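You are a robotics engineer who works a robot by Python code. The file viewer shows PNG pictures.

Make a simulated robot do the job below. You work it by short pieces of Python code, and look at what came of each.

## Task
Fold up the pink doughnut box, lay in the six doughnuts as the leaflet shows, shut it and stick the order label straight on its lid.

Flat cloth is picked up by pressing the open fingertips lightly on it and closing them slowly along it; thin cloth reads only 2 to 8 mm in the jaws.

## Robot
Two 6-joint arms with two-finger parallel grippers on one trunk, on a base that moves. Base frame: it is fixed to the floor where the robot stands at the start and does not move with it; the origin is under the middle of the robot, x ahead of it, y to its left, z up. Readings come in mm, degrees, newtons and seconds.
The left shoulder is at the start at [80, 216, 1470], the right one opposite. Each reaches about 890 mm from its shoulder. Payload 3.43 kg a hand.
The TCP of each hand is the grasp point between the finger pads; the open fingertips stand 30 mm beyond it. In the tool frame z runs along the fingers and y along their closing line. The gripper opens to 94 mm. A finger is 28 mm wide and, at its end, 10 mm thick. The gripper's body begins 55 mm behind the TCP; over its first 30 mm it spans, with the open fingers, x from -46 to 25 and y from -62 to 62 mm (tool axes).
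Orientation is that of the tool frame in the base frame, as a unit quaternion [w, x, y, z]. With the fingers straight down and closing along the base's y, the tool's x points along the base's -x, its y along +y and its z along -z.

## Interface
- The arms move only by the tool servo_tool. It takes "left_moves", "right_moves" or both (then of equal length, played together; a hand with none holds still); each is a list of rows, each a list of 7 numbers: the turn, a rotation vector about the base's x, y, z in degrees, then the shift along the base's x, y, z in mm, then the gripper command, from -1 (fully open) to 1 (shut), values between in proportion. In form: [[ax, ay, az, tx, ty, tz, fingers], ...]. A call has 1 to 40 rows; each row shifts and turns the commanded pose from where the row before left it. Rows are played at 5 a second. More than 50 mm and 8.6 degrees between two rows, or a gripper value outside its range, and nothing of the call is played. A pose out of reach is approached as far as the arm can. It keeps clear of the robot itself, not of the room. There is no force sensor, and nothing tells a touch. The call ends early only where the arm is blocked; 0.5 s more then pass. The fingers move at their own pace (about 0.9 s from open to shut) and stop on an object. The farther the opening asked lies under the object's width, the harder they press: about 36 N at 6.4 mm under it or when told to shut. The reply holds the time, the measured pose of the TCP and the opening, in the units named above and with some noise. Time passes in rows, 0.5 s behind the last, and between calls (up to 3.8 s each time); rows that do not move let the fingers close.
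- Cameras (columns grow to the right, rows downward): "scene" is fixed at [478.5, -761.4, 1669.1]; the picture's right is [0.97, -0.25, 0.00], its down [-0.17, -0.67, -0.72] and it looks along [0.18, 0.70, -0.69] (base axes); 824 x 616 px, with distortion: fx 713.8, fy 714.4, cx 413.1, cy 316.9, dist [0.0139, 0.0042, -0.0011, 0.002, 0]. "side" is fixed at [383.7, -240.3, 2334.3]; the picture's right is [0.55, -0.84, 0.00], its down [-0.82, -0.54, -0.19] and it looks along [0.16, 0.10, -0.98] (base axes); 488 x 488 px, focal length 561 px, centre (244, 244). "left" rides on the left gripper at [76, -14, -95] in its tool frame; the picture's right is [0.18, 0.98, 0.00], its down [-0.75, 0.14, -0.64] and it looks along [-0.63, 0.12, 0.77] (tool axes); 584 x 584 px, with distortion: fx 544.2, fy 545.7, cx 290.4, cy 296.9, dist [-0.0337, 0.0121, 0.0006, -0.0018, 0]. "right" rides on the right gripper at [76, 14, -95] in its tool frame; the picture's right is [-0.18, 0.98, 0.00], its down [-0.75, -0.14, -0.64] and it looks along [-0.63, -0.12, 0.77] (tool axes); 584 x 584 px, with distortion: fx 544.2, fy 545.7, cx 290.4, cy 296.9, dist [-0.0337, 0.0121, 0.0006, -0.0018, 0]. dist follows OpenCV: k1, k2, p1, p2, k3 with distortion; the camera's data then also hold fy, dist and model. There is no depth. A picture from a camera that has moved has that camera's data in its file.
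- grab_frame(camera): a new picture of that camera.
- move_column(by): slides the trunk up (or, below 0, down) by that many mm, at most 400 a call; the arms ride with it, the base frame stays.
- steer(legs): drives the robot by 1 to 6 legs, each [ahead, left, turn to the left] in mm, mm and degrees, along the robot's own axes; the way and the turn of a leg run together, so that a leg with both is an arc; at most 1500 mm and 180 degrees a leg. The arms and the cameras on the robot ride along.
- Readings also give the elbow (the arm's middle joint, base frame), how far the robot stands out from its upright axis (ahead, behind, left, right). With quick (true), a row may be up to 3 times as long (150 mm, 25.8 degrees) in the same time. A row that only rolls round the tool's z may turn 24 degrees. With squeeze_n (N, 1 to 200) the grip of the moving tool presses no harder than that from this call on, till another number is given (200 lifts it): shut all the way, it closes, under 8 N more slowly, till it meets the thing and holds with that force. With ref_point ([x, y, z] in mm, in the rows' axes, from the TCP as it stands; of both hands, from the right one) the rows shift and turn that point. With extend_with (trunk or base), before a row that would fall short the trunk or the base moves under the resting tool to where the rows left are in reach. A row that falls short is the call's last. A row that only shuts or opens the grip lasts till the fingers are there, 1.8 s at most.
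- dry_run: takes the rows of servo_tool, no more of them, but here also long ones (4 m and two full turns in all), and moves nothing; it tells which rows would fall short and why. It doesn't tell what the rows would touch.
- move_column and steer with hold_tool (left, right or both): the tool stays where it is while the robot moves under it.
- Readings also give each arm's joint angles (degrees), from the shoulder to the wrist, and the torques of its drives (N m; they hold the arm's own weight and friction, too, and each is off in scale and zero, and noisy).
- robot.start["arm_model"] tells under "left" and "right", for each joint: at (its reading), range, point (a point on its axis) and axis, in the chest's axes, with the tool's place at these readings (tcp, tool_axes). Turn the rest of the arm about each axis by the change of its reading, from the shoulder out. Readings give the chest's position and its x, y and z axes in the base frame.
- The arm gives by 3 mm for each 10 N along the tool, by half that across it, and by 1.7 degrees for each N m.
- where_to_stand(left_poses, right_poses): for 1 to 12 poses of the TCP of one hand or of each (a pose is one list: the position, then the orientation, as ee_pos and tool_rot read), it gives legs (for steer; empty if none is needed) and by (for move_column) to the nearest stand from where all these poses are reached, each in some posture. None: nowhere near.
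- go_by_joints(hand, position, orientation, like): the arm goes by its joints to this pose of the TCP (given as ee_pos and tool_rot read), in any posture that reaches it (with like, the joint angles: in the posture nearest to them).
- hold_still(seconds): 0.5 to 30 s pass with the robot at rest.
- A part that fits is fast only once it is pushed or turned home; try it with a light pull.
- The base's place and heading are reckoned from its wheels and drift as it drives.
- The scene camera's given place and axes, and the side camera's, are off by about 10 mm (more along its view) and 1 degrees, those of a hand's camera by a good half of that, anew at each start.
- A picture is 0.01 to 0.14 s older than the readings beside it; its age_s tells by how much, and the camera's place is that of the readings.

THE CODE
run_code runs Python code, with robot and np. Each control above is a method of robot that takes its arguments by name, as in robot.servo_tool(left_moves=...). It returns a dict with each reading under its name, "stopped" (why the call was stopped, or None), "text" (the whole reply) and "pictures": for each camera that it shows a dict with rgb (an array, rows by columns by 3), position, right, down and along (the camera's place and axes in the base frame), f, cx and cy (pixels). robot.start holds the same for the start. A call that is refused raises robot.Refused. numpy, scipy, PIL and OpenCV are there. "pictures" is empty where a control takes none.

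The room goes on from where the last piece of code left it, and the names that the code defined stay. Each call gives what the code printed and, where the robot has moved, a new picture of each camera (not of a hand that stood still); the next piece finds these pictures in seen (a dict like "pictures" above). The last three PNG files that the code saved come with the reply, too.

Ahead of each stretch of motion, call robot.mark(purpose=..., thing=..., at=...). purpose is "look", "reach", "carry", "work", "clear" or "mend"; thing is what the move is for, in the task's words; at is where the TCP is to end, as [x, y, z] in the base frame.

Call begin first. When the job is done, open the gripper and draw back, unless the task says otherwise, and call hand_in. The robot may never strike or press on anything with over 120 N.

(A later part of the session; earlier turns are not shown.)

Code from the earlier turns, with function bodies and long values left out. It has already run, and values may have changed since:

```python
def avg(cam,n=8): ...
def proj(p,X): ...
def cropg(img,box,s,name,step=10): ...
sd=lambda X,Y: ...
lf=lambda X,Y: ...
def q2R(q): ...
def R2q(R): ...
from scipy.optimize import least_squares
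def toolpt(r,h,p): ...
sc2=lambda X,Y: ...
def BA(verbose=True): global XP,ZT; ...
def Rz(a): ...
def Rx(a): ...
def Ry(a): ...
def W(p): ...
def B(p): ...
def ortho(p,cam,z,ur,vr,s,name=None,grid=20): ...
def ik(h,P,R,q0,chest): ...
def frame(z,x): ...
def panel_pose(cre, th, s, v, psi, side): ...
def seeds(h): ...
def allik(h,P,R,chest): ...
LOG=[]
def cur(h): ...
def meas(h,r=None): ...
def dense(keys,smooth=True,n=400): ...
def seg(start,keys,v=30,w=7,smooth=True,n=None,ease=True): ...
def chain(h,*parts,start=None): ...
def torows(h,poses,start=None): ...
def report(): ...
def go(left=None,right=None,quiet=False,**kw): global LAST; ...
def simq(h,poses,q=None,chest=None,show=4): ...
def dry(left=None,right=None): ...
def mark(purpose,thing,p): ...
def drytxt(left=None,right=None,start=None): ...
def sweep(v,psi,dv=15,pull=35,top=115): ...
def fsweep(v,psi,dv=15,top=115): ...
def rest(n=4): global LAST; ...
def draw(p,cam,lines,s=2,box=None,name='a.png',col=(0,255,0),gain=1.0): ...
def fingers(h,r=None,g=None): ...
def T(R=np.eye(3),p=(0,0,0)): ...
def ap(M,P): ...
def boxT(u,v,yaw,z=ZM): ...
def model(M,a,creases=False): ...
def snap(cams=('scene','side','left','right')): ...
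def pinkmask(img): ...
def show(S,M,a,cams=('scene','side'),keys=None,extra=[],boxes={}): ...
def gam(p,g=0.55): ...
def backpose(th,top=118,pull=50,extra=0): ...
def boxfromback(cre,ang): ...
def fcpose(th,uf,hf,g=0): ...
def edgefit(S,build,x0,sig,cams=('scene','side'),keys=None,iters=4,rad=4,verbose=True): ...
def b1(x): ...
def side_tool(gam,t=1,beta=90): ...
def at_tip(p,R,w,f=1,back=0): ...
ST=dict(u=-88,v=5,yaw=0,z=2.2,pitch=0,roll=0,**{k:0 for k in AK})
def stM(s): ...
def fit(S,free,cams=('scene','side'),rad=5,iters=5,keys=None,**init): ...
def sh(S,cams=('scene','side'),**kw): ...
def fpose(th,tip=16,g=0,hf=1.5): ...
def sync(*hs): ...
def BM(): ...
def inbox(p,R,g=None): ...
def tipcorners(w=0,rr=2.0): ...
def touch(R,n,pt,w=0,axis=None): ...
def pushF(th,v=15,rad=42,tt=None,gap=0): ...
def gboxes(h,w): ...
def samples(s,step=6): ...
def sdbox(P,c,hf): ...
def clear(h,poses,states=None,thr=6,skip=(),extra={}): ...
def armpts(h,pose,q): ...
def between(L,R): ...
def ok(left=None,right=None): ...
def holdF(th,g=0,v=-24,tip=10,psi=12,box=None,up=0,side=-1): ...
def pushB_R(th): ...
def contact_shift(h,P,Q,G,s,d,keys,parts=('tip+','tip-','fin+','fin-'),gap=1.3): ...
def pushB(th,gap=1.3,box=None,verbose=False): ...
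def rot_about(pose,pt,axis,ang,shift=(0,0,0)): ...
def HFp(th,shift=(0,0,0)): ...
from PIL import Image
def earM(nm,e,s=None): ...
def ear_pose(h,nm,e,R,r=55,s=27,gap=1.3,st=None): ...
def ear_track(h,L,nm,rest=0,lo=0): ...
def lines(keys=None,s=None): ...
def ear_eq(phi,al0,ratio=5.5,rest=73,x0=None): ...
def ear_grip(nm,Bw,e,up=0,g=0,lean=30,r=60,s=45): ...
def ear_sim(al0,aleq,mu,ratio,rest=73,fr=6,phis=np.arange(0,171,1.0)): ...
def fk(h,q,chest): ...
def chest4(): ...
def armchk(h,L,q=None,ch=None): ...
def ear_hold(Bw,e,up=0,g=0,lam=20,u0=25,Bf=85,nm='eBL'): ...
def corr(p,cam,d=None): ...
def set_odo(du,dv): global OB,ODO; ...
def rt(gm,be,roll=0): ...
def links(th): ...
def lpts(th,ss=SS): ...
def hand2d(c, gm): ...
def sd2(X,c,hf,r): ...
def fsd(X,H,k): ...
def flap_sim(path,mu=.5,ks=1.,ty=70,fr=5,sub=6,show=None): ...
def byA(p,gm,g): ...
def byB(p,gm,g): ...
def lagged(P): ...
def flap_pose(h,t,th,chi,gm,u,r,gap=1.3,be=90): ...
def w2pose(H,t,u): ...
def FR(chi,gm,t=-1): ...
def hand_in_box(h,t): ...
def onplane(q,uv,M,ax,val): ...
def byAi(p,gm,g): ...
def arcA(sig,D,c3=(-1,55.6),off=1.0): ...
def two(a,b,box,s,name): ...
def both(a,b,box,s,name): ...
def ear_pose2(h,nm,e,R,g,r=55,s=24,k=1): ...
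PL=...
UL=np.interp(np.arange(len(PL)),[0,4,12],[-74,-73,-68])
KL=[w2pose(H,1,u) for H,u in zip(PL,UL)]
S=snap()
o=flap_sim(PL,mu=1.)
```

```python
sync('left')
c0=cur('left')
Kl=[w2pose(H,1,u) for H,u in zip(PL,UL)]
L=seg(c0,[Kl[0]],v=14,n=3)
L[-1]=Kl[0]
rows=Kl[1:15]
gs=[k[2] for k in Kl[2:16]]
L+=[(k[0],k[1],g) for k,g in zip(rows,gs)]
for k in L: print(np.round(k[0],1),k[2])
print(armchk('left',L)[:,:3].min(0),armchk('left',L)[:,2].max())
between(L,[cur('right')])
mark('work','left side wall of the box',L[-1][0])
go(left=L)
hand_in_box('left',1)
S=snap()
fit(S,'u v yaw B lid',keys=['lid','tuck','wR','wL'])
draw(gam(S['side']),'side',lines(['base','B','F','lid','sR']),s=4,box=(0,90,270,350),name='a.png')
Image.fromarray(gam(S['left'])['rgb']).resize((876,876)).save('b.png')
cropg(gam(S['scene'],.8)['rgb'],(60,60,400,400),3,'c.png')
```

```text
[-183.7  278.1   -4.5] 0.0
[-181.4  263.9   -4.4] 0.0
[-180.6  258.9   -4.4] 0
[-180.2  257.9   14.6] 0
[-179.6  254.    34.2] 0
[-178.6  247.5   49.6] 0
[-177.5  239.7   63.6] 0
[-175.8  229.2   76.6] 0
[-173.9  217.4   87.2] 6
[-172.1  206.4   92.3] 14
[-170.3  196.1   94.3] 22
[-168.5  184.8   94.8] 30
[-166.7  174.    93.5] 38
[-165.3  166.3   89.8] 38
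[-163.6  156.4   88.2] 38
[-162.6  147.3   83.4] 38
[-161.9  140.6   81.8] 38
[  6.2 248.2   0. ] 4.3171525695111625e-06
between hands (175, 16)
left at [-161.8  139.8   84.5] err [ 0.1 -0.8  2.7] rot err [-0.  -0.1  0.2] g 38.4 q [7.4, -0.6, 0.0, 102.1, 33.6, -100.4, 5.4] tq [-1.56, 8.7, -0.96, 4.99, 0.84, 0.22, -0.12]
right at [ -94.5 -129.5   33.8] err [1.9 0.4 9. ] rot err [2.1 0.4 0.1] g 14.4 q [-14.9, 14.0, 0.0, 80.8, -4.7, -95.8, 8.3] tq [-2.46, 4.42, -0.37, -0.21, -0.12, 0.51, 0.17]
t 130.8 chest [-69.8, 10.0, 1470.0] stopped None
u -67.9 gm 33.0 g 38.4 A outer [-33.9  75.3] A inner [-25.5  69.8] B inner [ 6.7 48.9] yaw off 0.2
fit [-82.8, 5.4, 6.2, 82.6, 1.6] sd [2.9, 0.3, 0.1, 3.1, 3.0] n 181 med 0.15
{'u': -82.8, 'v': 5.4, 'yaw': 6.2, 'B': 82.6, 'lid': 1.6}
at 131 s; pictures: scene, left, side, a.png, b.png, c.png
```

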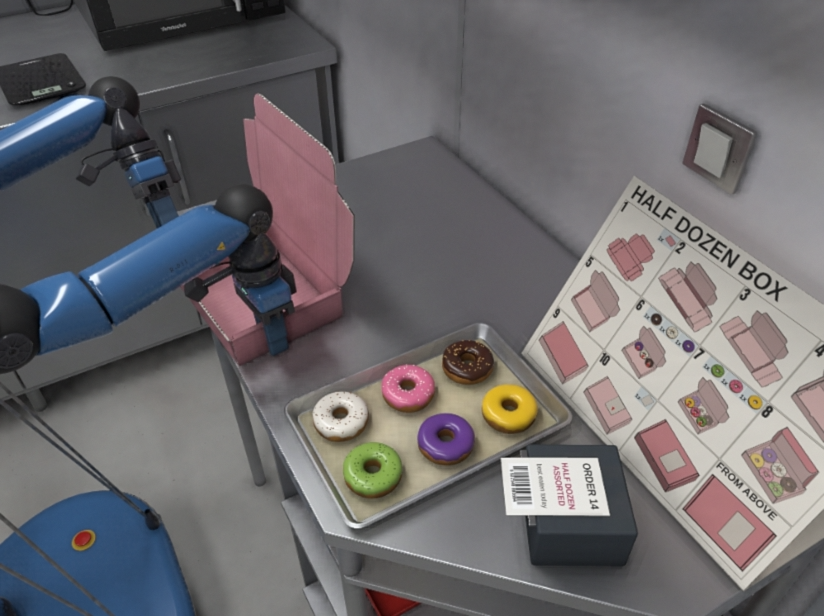

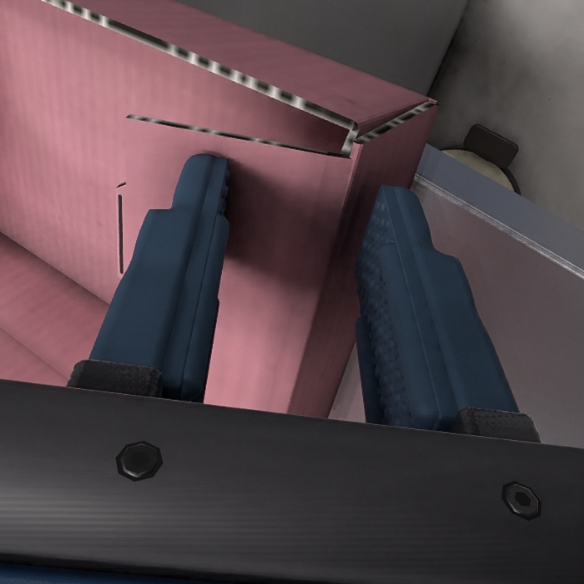

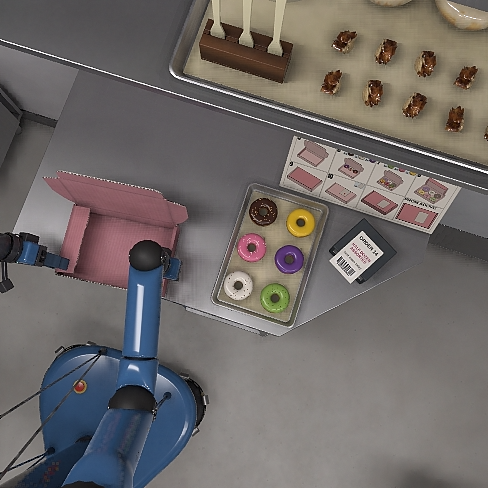

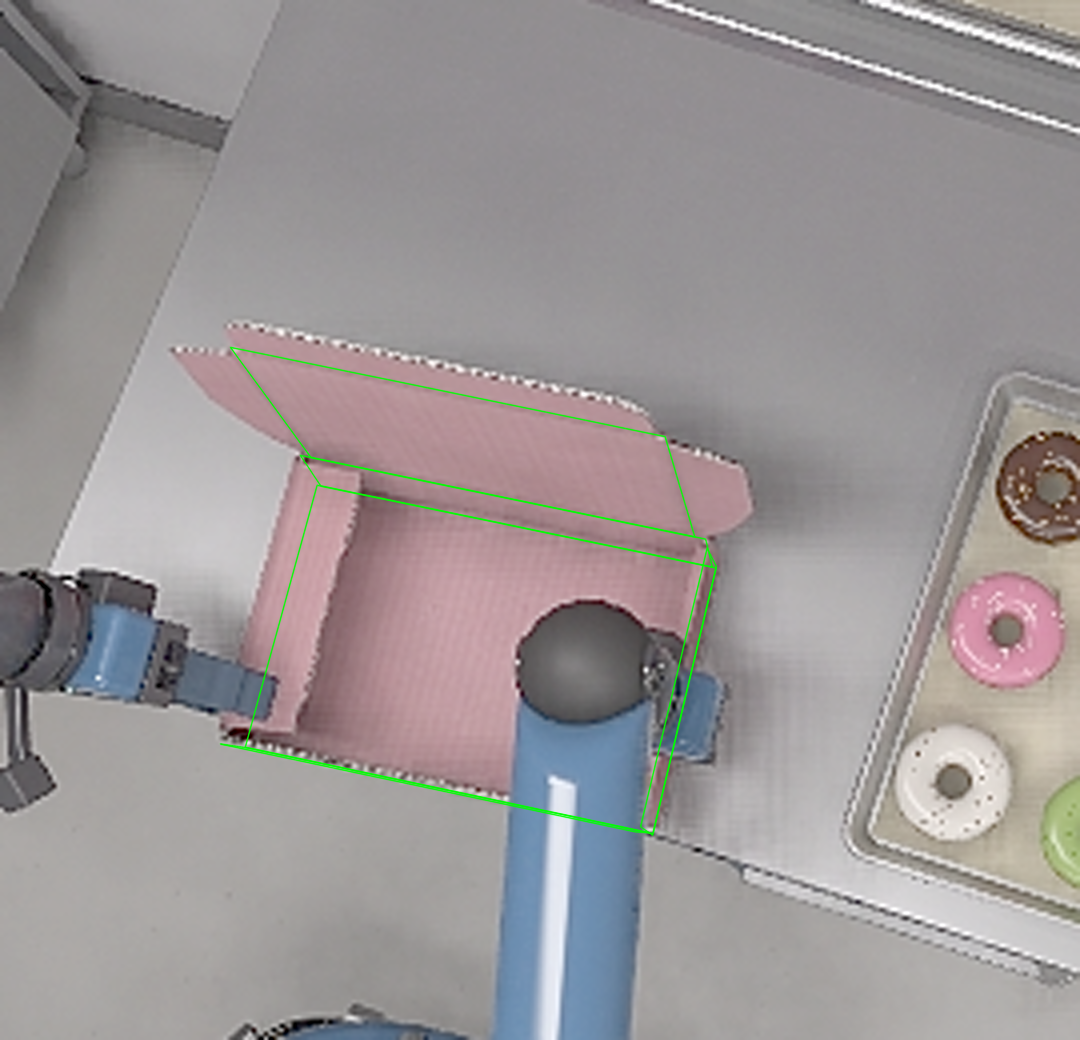

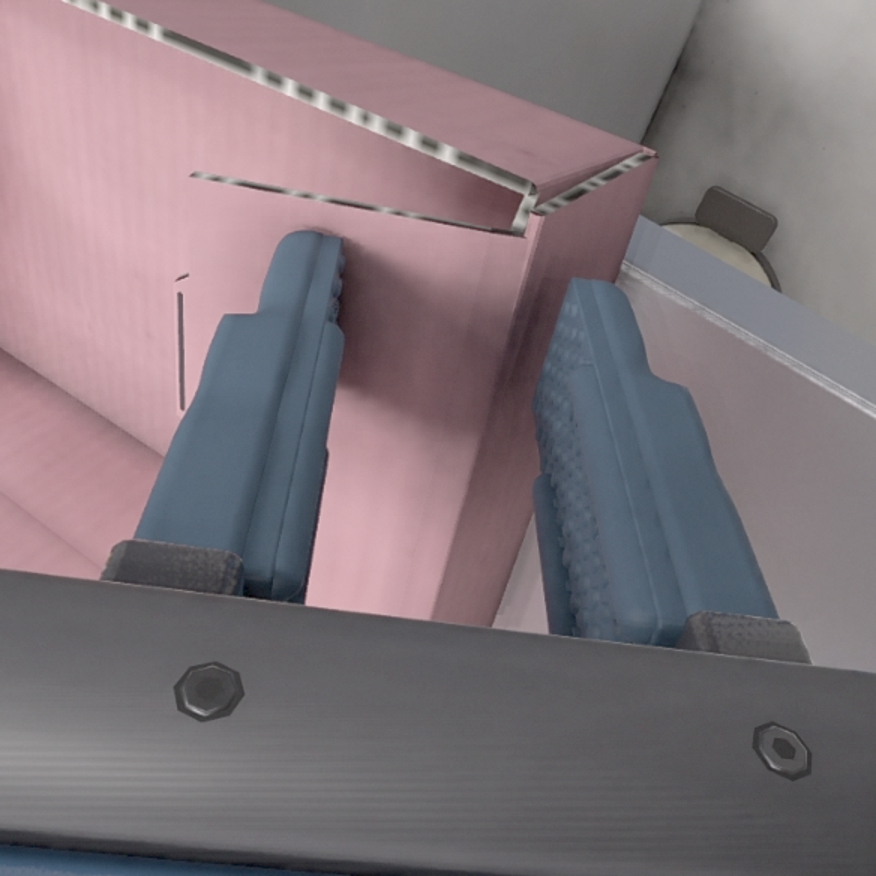

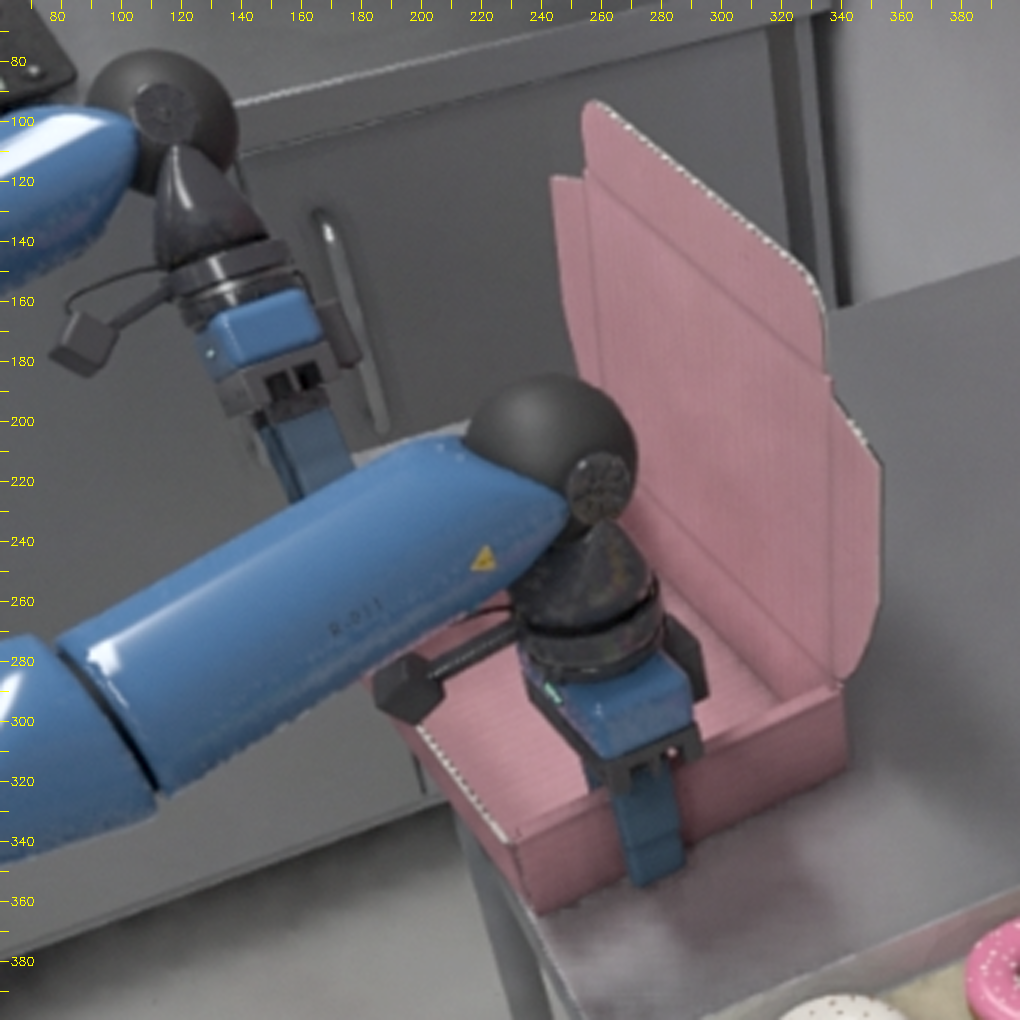

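```python
ST.update(u=-79.0,v=5.7,yaw=6.15,B=87.2,lid=-2.9,F=87)
ST.update(sL=88,pL=38,iL=30,eFL=90,eBL=90)
pl=avg('left',3)
draw(gam(pl),'left',lines(['base','F','sL','iL','B']),s=2,name='a.png')
cropg(gam(pl)['rgb'],(280,60,480,220),5,'b.png')
q=corr(pl,'left'); M=BM()
for nm,uv,val in[('base corner',(436,101),-90),('outer top',(359,141),-90),('Ftop',(354,126),-87),('inner crease',(347,155),-86),('inner tip',(127,117),-84)]:
    x=onplane(q,uv,M,0,val); print(nm,np.round([x[1]-135,x[2]],1))
```

```text
base corner [-2.2 -2.2]
outer top [-3.8 48.7]
Ftop [-12.1  34.2]
inner crease [-5.4 50.2]
inner tip [-54.   76.9]
at 131 s; pictures: a.png, b.png
```

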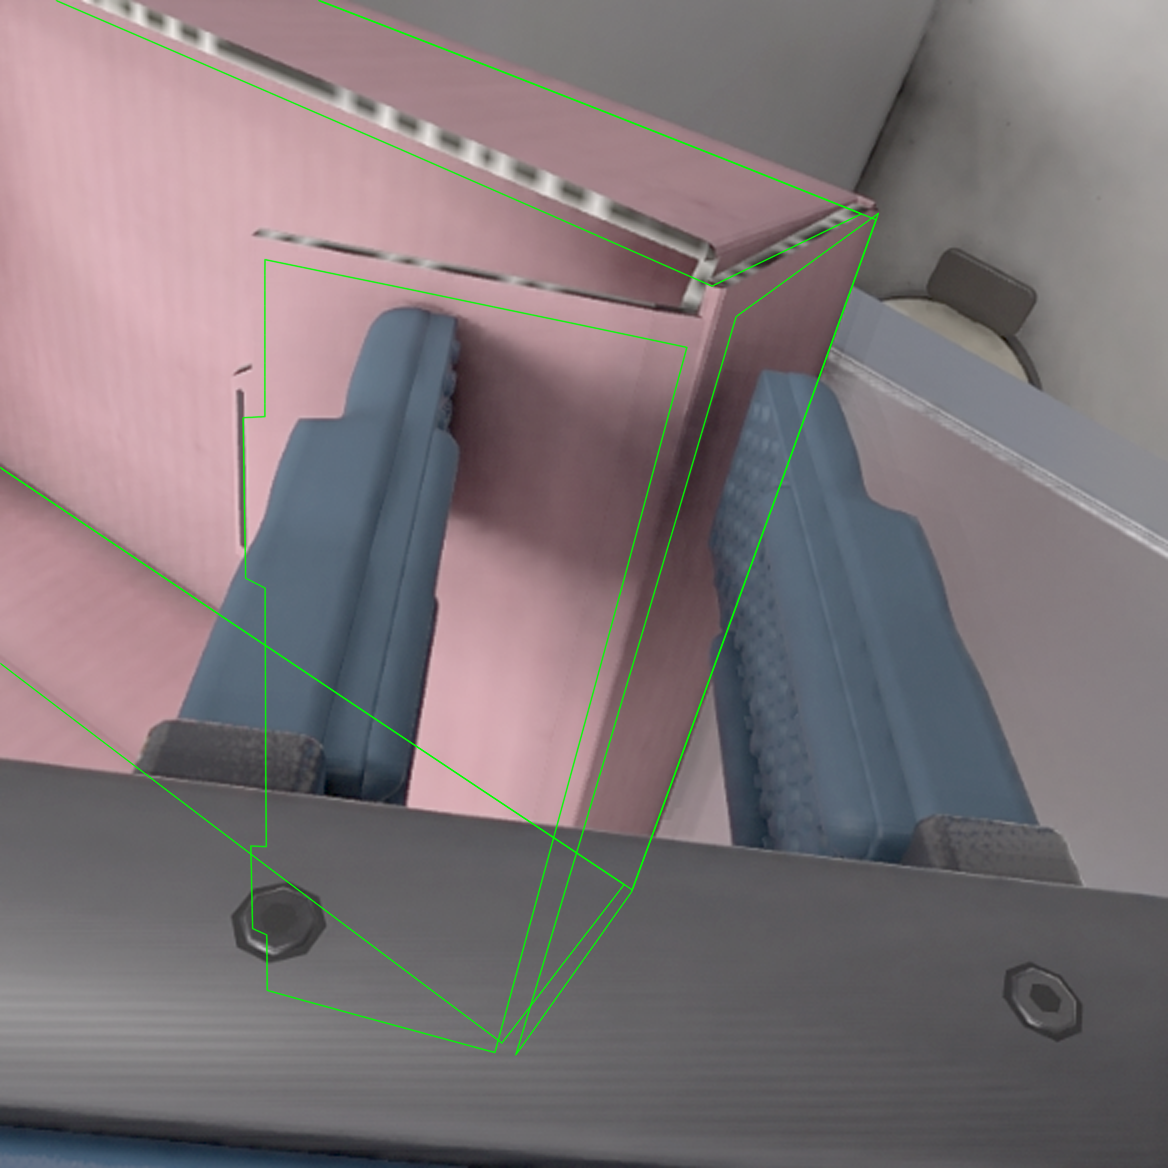

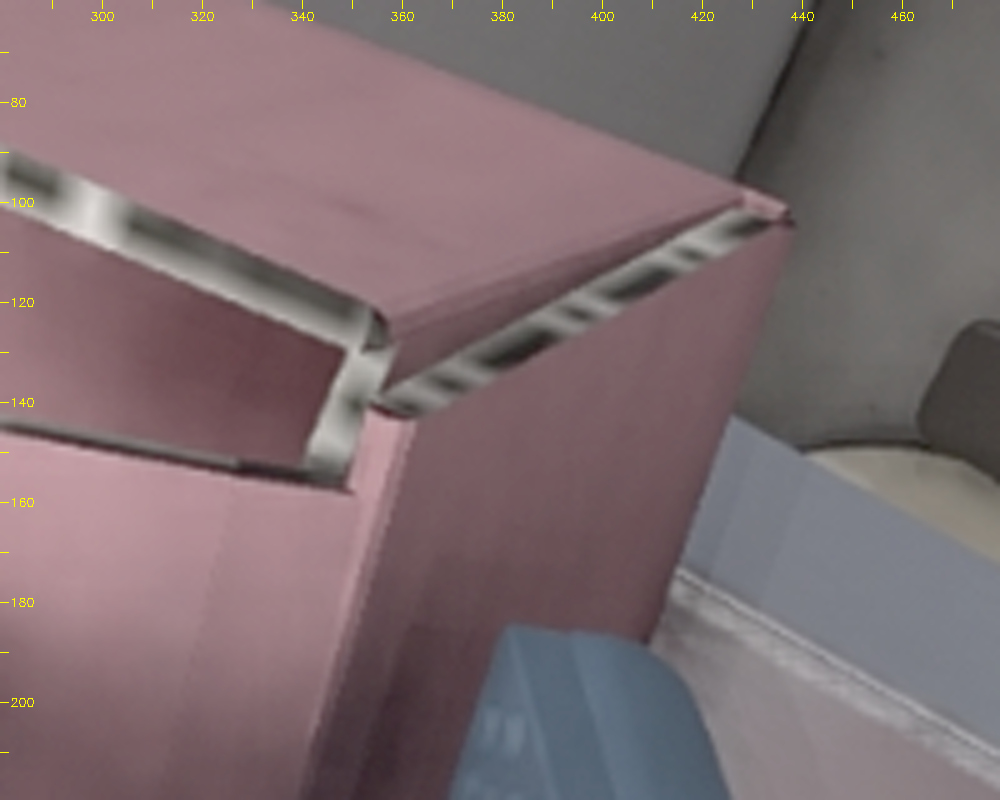

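```python
def res(x):
    du,dv,ph,ps,io,F=x; s=dict(ST); s.update(u=ST['u']+du,v=ST['v']+dv,sL=ph,pL=ps,iL=io,F=F); M=stM(s)
    Ms=M@T(p=(0,135,0))@T(Rx(ph)); Mi=Ms@T(p=(0,54,0))@T(Rx(ps))@T(p=(0,5.5,0))@T(Rx(io)); Mw=M@T(p=(-89,0,0))@T(Ry(F))
    P=[ap(Ms,[-90,1,0]),ap(Ms,[-90,54,0]),ap(Mi,[-86,0,-1.3]),ap(Mi,[-84,51.5,-1.3]),ap(Mi,[-61,54.5,-1.3]),ap(Mi,[-33,54.5,-1.3]),ap(Mw,[-53,131,0])]
    U=[(432,102.5),(358.5,141),(349,158),(128,118.5),(121,194),(122,273),(352,125)]
    return (proj(q,W(np.array(P)))-U).ravel()
r=least_squares(res,[0,0,90,38,30,86]); print(np.round(r.x,1),np.round(r.fun,1))
```

```text
[-3.  -1.3 90.3  0.8 68.5 86.6] [ 5.7 -6.9  0.4 -0.8 -6.5  6.5  3.4 -3.9 -0.3  1.3 -0.   4.4 -2.1 -0.6]
at 131 s; pictures: none, as the robot has not moved
```

```python
ST.update(u=-80.3,v=4.7)
u0,c,gm0=hand_in_box('left',1)
def arc2(sig,D,ph=86,off=0.):
    ps=np.interp(sig,[-28,0,30,55,90],[36,52,70,88,92]); r=np.radians
    c3=np.array([54*np.cos(r(ph)),1.4+54*np.sin(r(ph))])+5.5*np.array([np.cos(r(ph+ps)),np.sin(r(ph+ps))])
    return arcA(sig,D,c3,off)
P2=[]
for sig,gm,D,ph,off in[(-26,31,23.5,87,-2),(-14,26,24,86,-2),(0,21,24.5,86,-1.5),(14,16,25,86,-1),(28,11,25.5,86,-.5),(41,6,26.5,86,0),(51,3,28,86,.5),(56,1,30,86,.5)]:
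    a=arc2(sig,D,ph,off); g=(9-a[0])/np.cos(np.radians(gm)); P2.append((a,gm,g)); print(np.round(a,1),gm,round(g,1))
```

```text
u -66.4 gm 33.0 g 38.4 A outer [-32.8  75.3] A inner [-24.4  69.8] B inner [ 7.8 48.9] yaw off 0.2
[-22.3  68.4] 31 36.5
[-23.5  63.3] 26 36.2
[-24.8  57.4] 21 36.2
[-24.8  51.3] 16 35.2
[-23.5  45.2] 11 33.1
[-21.5  39.4] 6 30.7
[-19.7  34.7] 3 28.7
[-18.9  31.2] 1 27.9
at 131 s; pictures: none, as the robot has not moved
```

```python
Gs=[38,38,38,38,34.5,31,28,28]
dz=[-2.5,-2.5,-2.5,-2.5,-2.5,-2.5,-2,-2]
L=[]
for i,((a,gm,_),g) in enumerate(zip(P2,Gs)):
    k=w2pose(byAi(a+[0,dz[i]],gm,g),1,-66.4); L.append((k[0],k[1],Gs[min(i+1,len(Gs)-1)]))
print(np.round(np.array(torows('left',L)),1))
print(armchk('left',L)[:,:3].min(0)); between(L,[cur('right')])
clear('left',L,None,8,[],{})
```

```text
[[ 1.9  0.7  0.  -0.1  0.6 -0.   0.2]
 [ 4.7  1.8  0.   1.  -2.6 -2.3  0.2]
 [ 4.7  1.8  0.   1.1 -2.8 -3.3  0.2]
 [ 4.7  1.8 -0.   0.7 -1.8 -3.8  0.3]
 [ 4.7  1.8  0.   0.9 -2.4 -3.5  0.3]
 [ 4.7  1.8 -0.   0.8 -2.  -3.7  0.4]
 [ 2.8  1.1 -0.   0.4 -1.1 -3.2  0.4]
 [ 1.9  0.7 -0.   0.1 -0.2 -2.9  0.4]]
[ 12.6 244.    0. ]
between hands (146, 7)
left near: {('tip-', 'iL'): (-4.8, 1), ('fin-', 'iL'): (-9.6, 6), ('tip+', 'sL'): (6.7, 5), ('fin+', 'sL'): (5.1, 6)}
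at 131 s; pictures: none, as the robot has not moved
```

```python
mark('work','left side wall of the box',L[-1][0])
go(left=L)
hand_in_box('left',1); hand_in_box('right',-1)
S=snap(('side','left'))
ST.update(sL=87,pL=88,iL=60)
draw(gam(S['side']),'side',lines(['base','B','F','lid','sR']),s=4,box=(0,90,270,350),name='a.png')
draw(gam(S['left']),'left',lines(['base','F','sL','iL','slotL0','slotL1']),s=1.8,name='b.png')
```

```text
left at [-158.9  123.2   62.2] err [ 1.4 -4.3  3.2] rot err [-0.2 -0.3 -0.1] g 28.3 q [-11.8, 2.6, 0.0, 100.7, 1.2, -102.8, 18.2] tq [0.35, 7.68, -0.99, 4.64, -0.59, -0.05, -0.11]
right at [ -94.5 -129.5   33.8] err [1.9 0.4 9. ] rot err [2.2 0.5 0.1] g 14.4 q [-15.0, 14.1, 0.0, 80.7, -4.7, -95.9, 8.4] tq [-1.79, 4.73, -0.45, -0.59, -0.52, 0.13, 0.19]
t 132.9 chest [-68.8, 8.5, 1469.3] stopped None
u -65.4 gm 1.2 g 28.3 A outer [-33.6  32.7] A inner [-23.6  32.5] B inner [ 4.7 31.9] yaw off -0.1
u -28.7 gm -4.7 g 14.4 A outer [-17.8   2.5] A inner [-7.8  3.3] B inner [6.5 4.5] yaw off -0.0
at 133 s; pictures: scene, left, side, a.png, b.png
```

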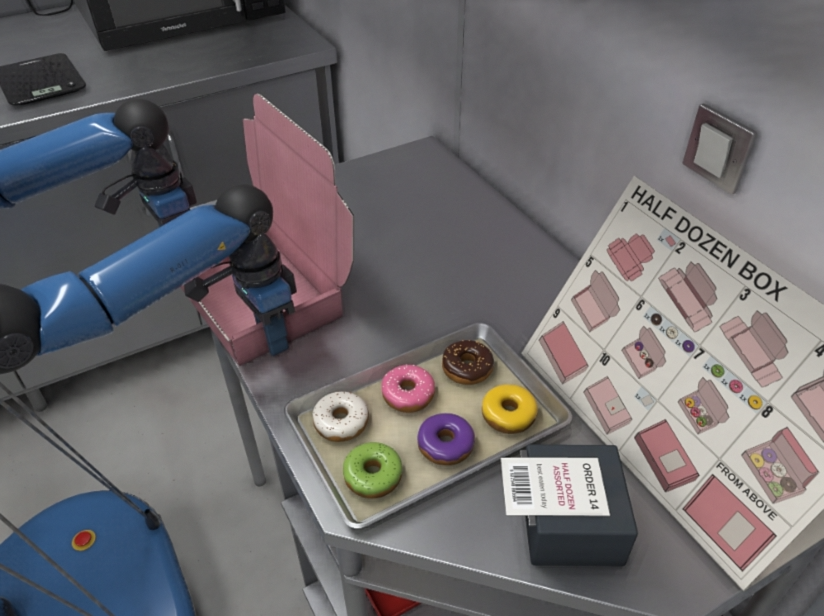

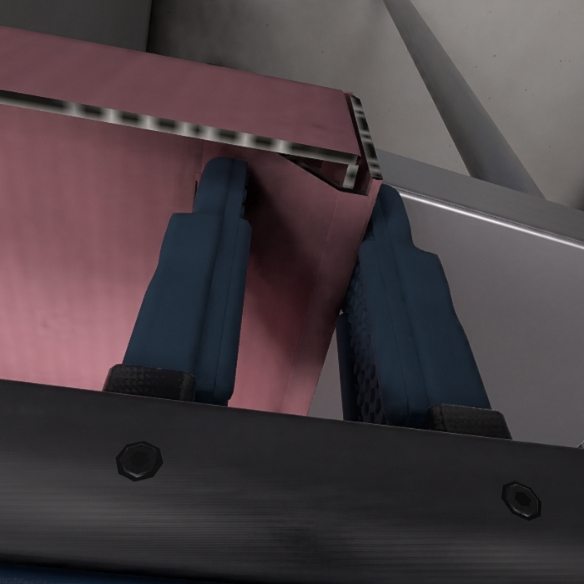

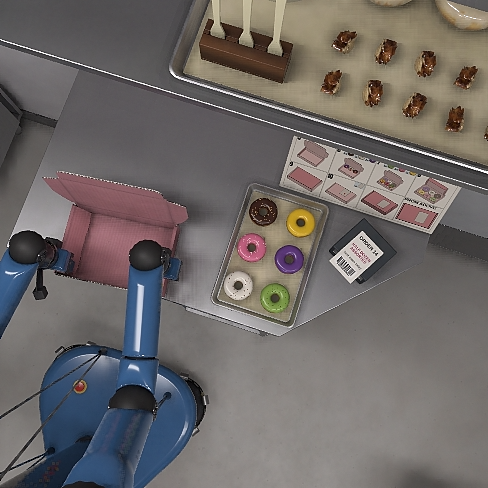

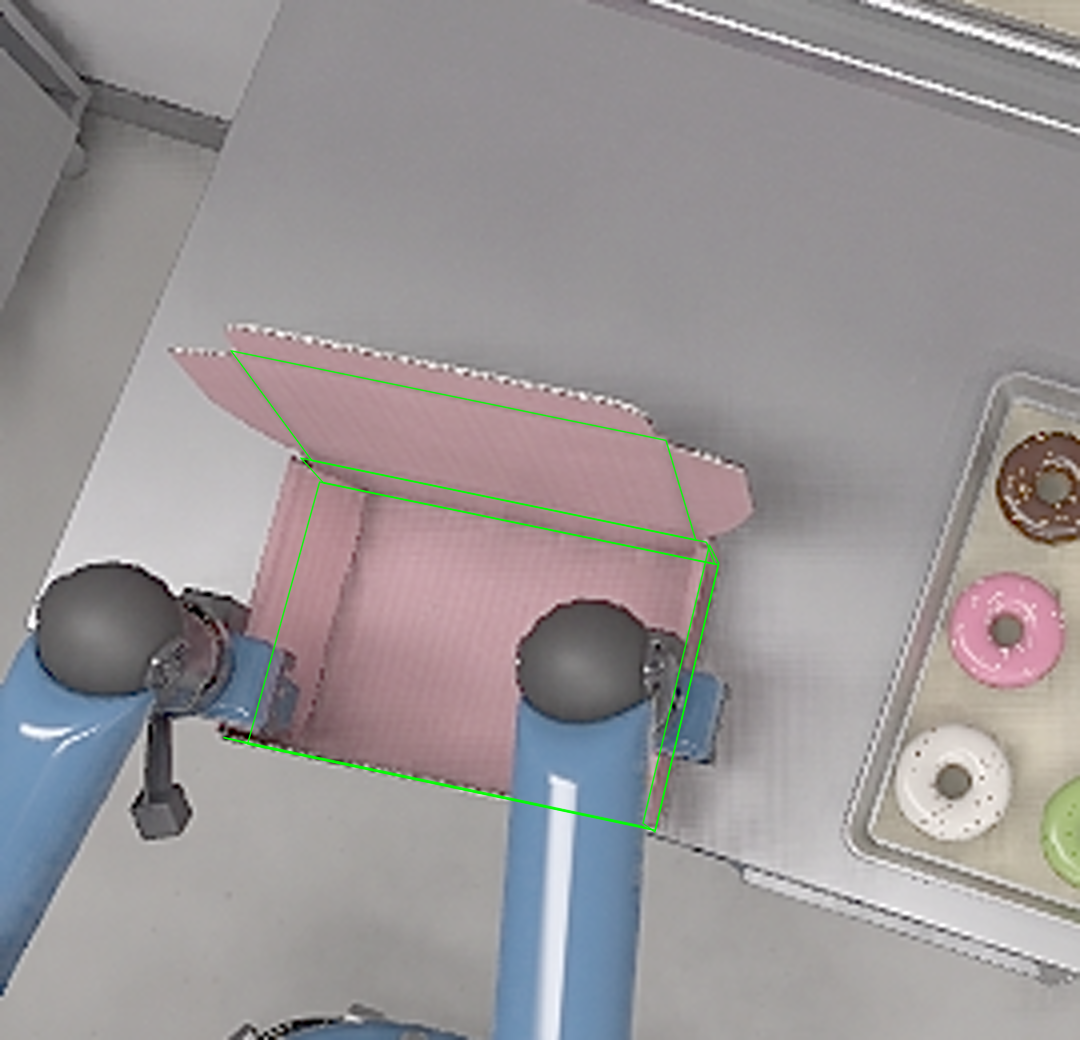

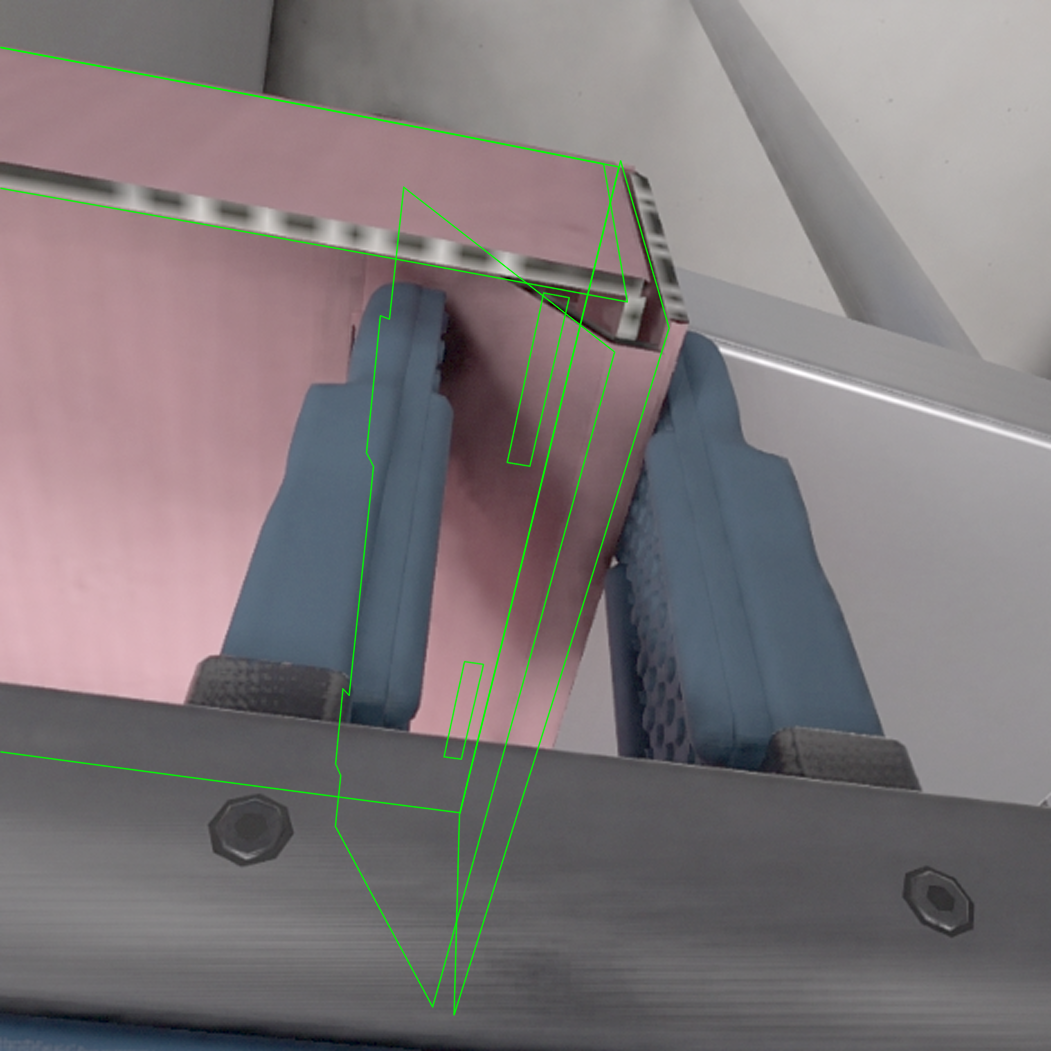

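```python
u1=-66.4
Hs=[((-5.8,27),-1.5,28),((-6,22),-4,28),((-6,16.5),-6,28),((-6,12),-7,28),((-6,10.5),-7,28)]
L=[w2pose((np.array(c,float),gm,g),1,u1) for c,gm,g in Hs]
print(np.round(np.array(torows('left',L)),1))
between(L,[cur('right')])
mark('work','left side wall of the box',L[-1][0])
go(left=L)
hand_in_box('left',1); hand_in_box('right',-1)
S=snap(('side','left'))
ST.update(sL=90,pL=90,iL=70)
draw(gam(S['side']),'side',lines(['base','B','F','lid','sR']),s=4,box=(0,90,270,350),name='a.png')
Image.fromarray(gam(S['left'])['rgb']).resize((1051,1051),Image.BICUBIC).save('c.png')
draw(gam(S['left']),'left',lines(['base','F','sL','iL','slotL0','slotL1']),s=1.8,name='b.png')
```

```text
[[ 2.3  0.9  0.   0.8 -2.1 -2.   0.4]
 [ 2.3  0.9  0.   0.5 -1.4 -5.1  0.4]
 [ 1.9  0.7 -0.   0.4 -1.  -5.6  0.4]
 [ 0.9  0.4  0.   0.2 -0.5 -4.6  0.4]
 [ 0.   0.   0.   0.   0.  -1.5  0.4]]
between hands (119, 3)
left at [-158.8  120.    56.8] err [ 0.9 -2.2 16.5] rot err [ 0.6 -0.3  0.2] g 29.5 q [-16.8, 4.5, 0.0, 96.8, -7.2, -104.0, 21.5] tq [-1.81, 0.32, -0.95, -3.71, 1.66, 1.53, -0.04]
right at [ -94.6 -129.4   33.8] err [1.8 0.4 9. ] rot err [2.1 0.4 0.1] g 14.4 q [-14.9, 14.3, 0.0, 80.1, -4.7, -95.6, 8.3] tq [-2.72, 3.07, -0.34, 0.19, -0.18, -0.51, 0.19]
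t 134.3 chest [-71.3, 9.2, 1469.4] stopped None
u -65.5 gm -7.5 g 29.5 A outer [-32.5  23.8] A inner [-22.6  25.1] B inner [ 6.6 29. ] yaw off 0.2
u -28.7 gm -4.9 g 14.4 A outer [-17.8   2.5] A inner [-7.8  3.3] B inner [6.5 4.5] yaw off -0.0
at 134 s; pictures: scene, left, side, a.png, c.png, b.png
```

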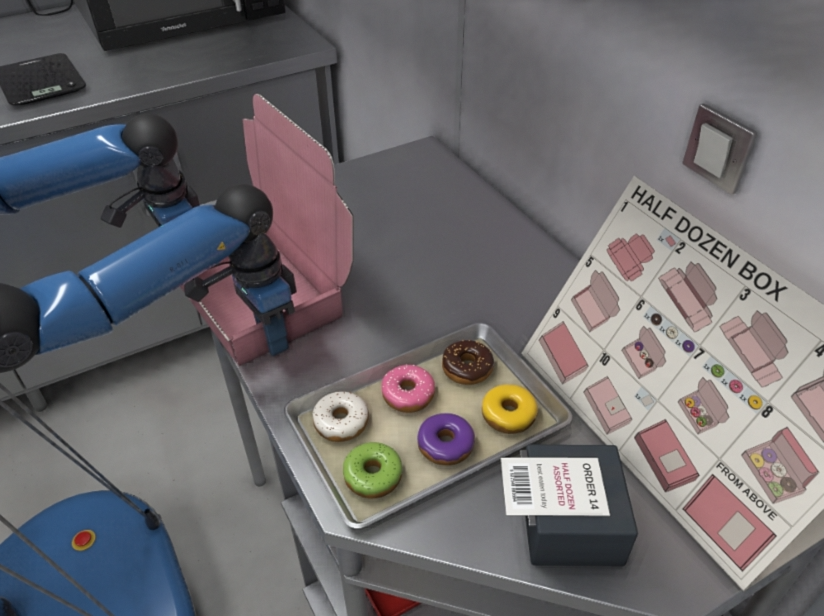

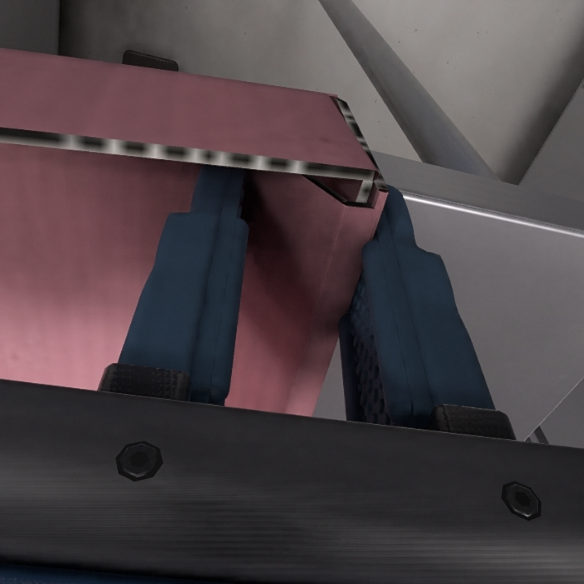

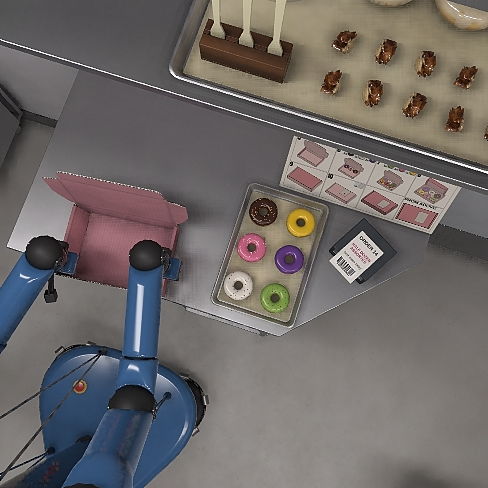

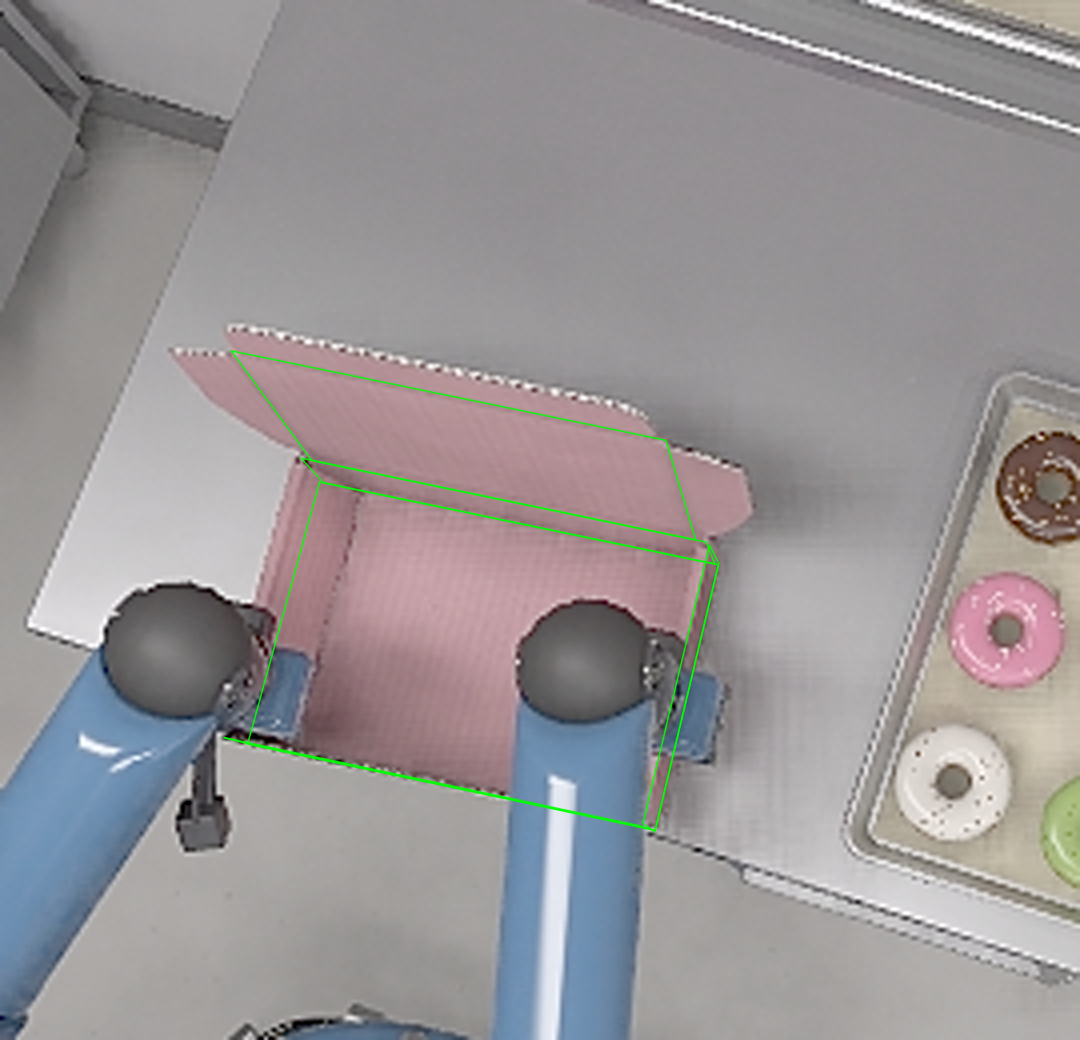

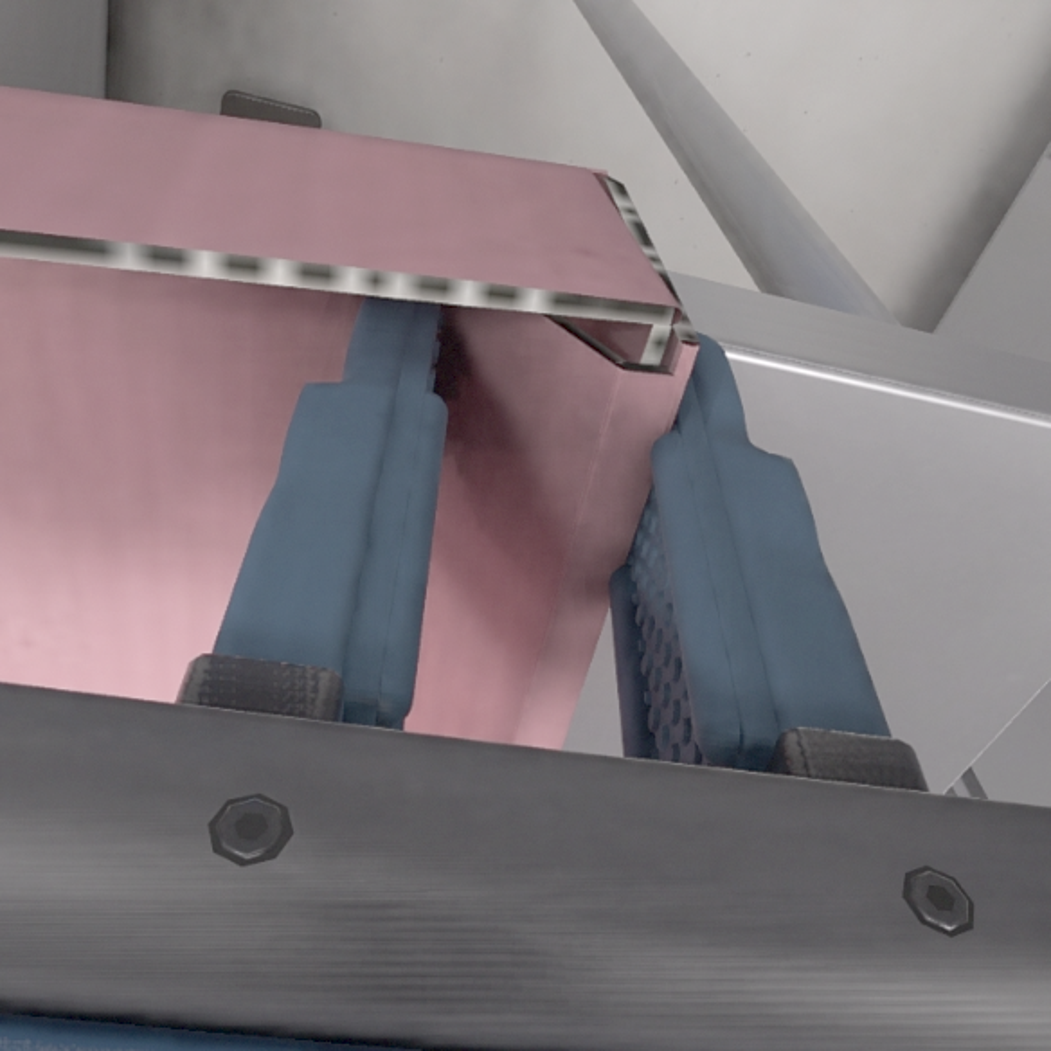

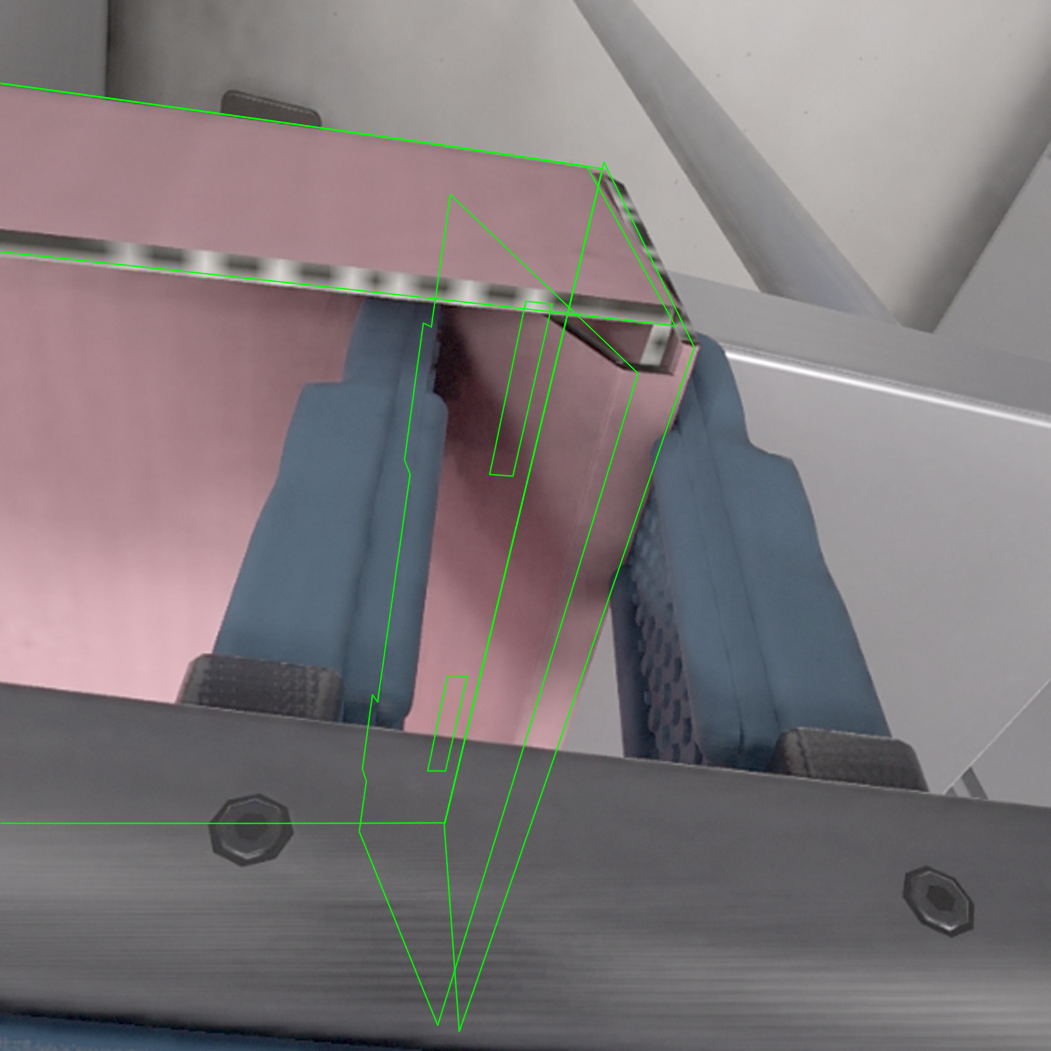

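```python
pl=avg('left',4)
cropg(gam(pl,.45)['rgb'],(290,150,450,340),6,'a.png')
q=corr(pl,'left'); p,R,g=meas('left')
Mt=T(R,p)
for uv in[(363,250),(366,243),(372,240),(378,239)]:
    x=onplane(q,uv,Mt,0,14.); xb=(ap(Mt,x)-BM()[:3,3])@BM()[:3,:3]; print(uv,'tool',np.round(x,1),'box',np.round([xb[1]-135,xb[2]],1))
for uv in[(339,320),(342,315),(348,313)]:
    x=onplane(q,uv,Mt,0,-11.); xb=(ap(Mt,x)-BM()[:3,3])@BM()[:3,:3]; print(uv,'tool',np.round(x,1),'box',np.round([xb[1]-135,xb[2]],1))
for uv in[(387,192),(374,208),(346,205)]:
    xb=onplane(q,uv,BM(),2,56.7); print(uv,np.round([xb[0],xb[1]-135],1))
```

```text
(363, 250) tool [14.   9.4 -3.5] box [-3.1 61.4]
(366, 243) tool [14.  10.3 -0.8] box [-1.9 58.8]
(372, 240) tool [14.  11.7  0.7] box [-0.2 57.5]
(378, 239) tool [14.  13.1  1.5] box [ 1.2 57. ]
(339, 320) tool [-11.   10.9   2.7] box [-0.7 55.6]
(342, 315) tool [-11.   11.8   4.7] box [ 0.5 53.8]
(348, 313) tool [-11.   13.4   5.8] box [ 2.2 52.9]
(387, 192) [-90.8  -0.2]
(374, 208) [-86.9  -1.7]
(346, 205) [-87.   -7.7]
at 134 s; pictures: a.png
```

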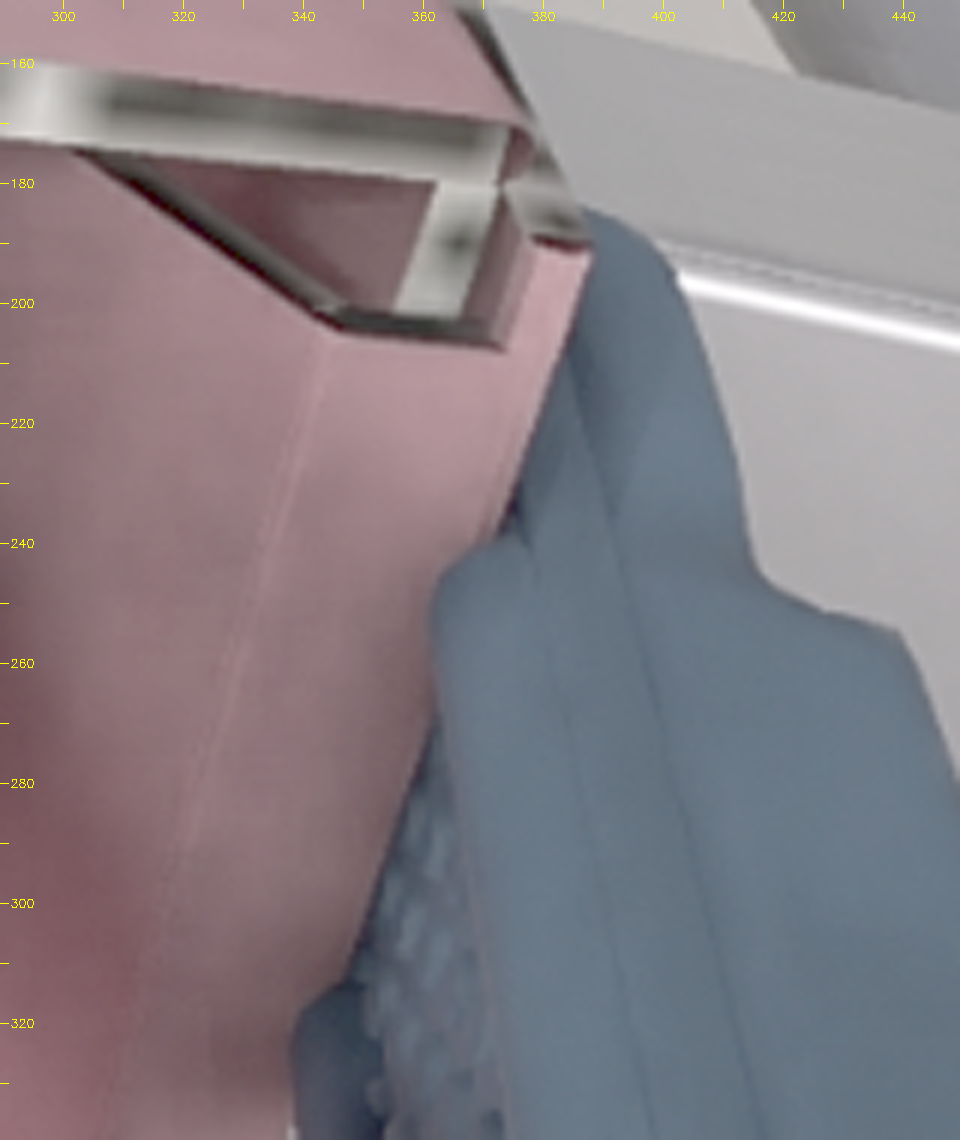

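```python
Hs=[byB((5.5,21),-4,28),byB((3.5,25),1,25),byB((1.5,25.5),6,22),byB((0,24),10,22),byB((0,20),10,22),byB((0,18.5),10,22)]
L=[w2pose(H,1,u1) for H in Hs]; L=[(k[0],k[1],L[min(i+1,len(L)-1)][2]) for i,k in enumerate(L)]
print(np.round(np.array(torows('left',L)),1))
mark('mend','left side wall of the box',L[-1][0])
go(left=L)
hand_in_box('left',1); hand_in_box('right',-1)
S=snap(('side','left'))
Image.fromarray(gam(S['left'])['rgb']).resize((1051,1051),Image.BICUBIC).save('c.png')
```

```text
[[-2.8 -1.1 -0.   0.3 -0.8  9.7  0.5]
 [-4.7 -1.8 -0.  -0.8  1.9  5.3  0.5]
 [-4.7 -1.8  0.  -0.8  2.   1.3  0.5]
 [-3.7 -1.5  0.  -0.2  0.6 -1.   0.5]
 [ 0.   0.   0.   0.   0.  -4.   0.5]
 [ 0.   0.   0.   0.   0.  -1.5  0.5]]
left at [-158.5  128.5   57. ] err [1.7 2.3 7. ] rot err [ 0.9 -0.1  0.3] g 23.2 q [-7.1, 1.2, 0.0, 100.7, 8.9, -99.5, 15.2] tq [-3.16, 6.93, -0.97, 2.81, 1.94, 0.86, -0.13]
right at [ -93.4 -130.2   33.9] err [ 3.  -0.4  9.1] rot err [2.1 0.4 0.1] g 14.4 q [-14.7, 14.1, 0.0, 80.6, -4.7, -95.8, 8.2] tq [-3.87, 5.03, -0.47, -1.09, 0.56, -0.55, 0.0]
t 135.9 chest [-71.2, 10.3, 1470.2] stopped None
u -64.3 gm 9.2 g 23.2 A outer [-29.6  30.8] A inner [-19.7  29.2] B inner [ 3.2 25.5] yaw off 0.3
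u -27.5 gm -4.9 g 14.4 A outer [-16.9   2.6] A inner [-6.9  3.4] B inner [7.4 4.6] yaw off -0.0
at 136 s; pictures: scene, left, side, c.png
```

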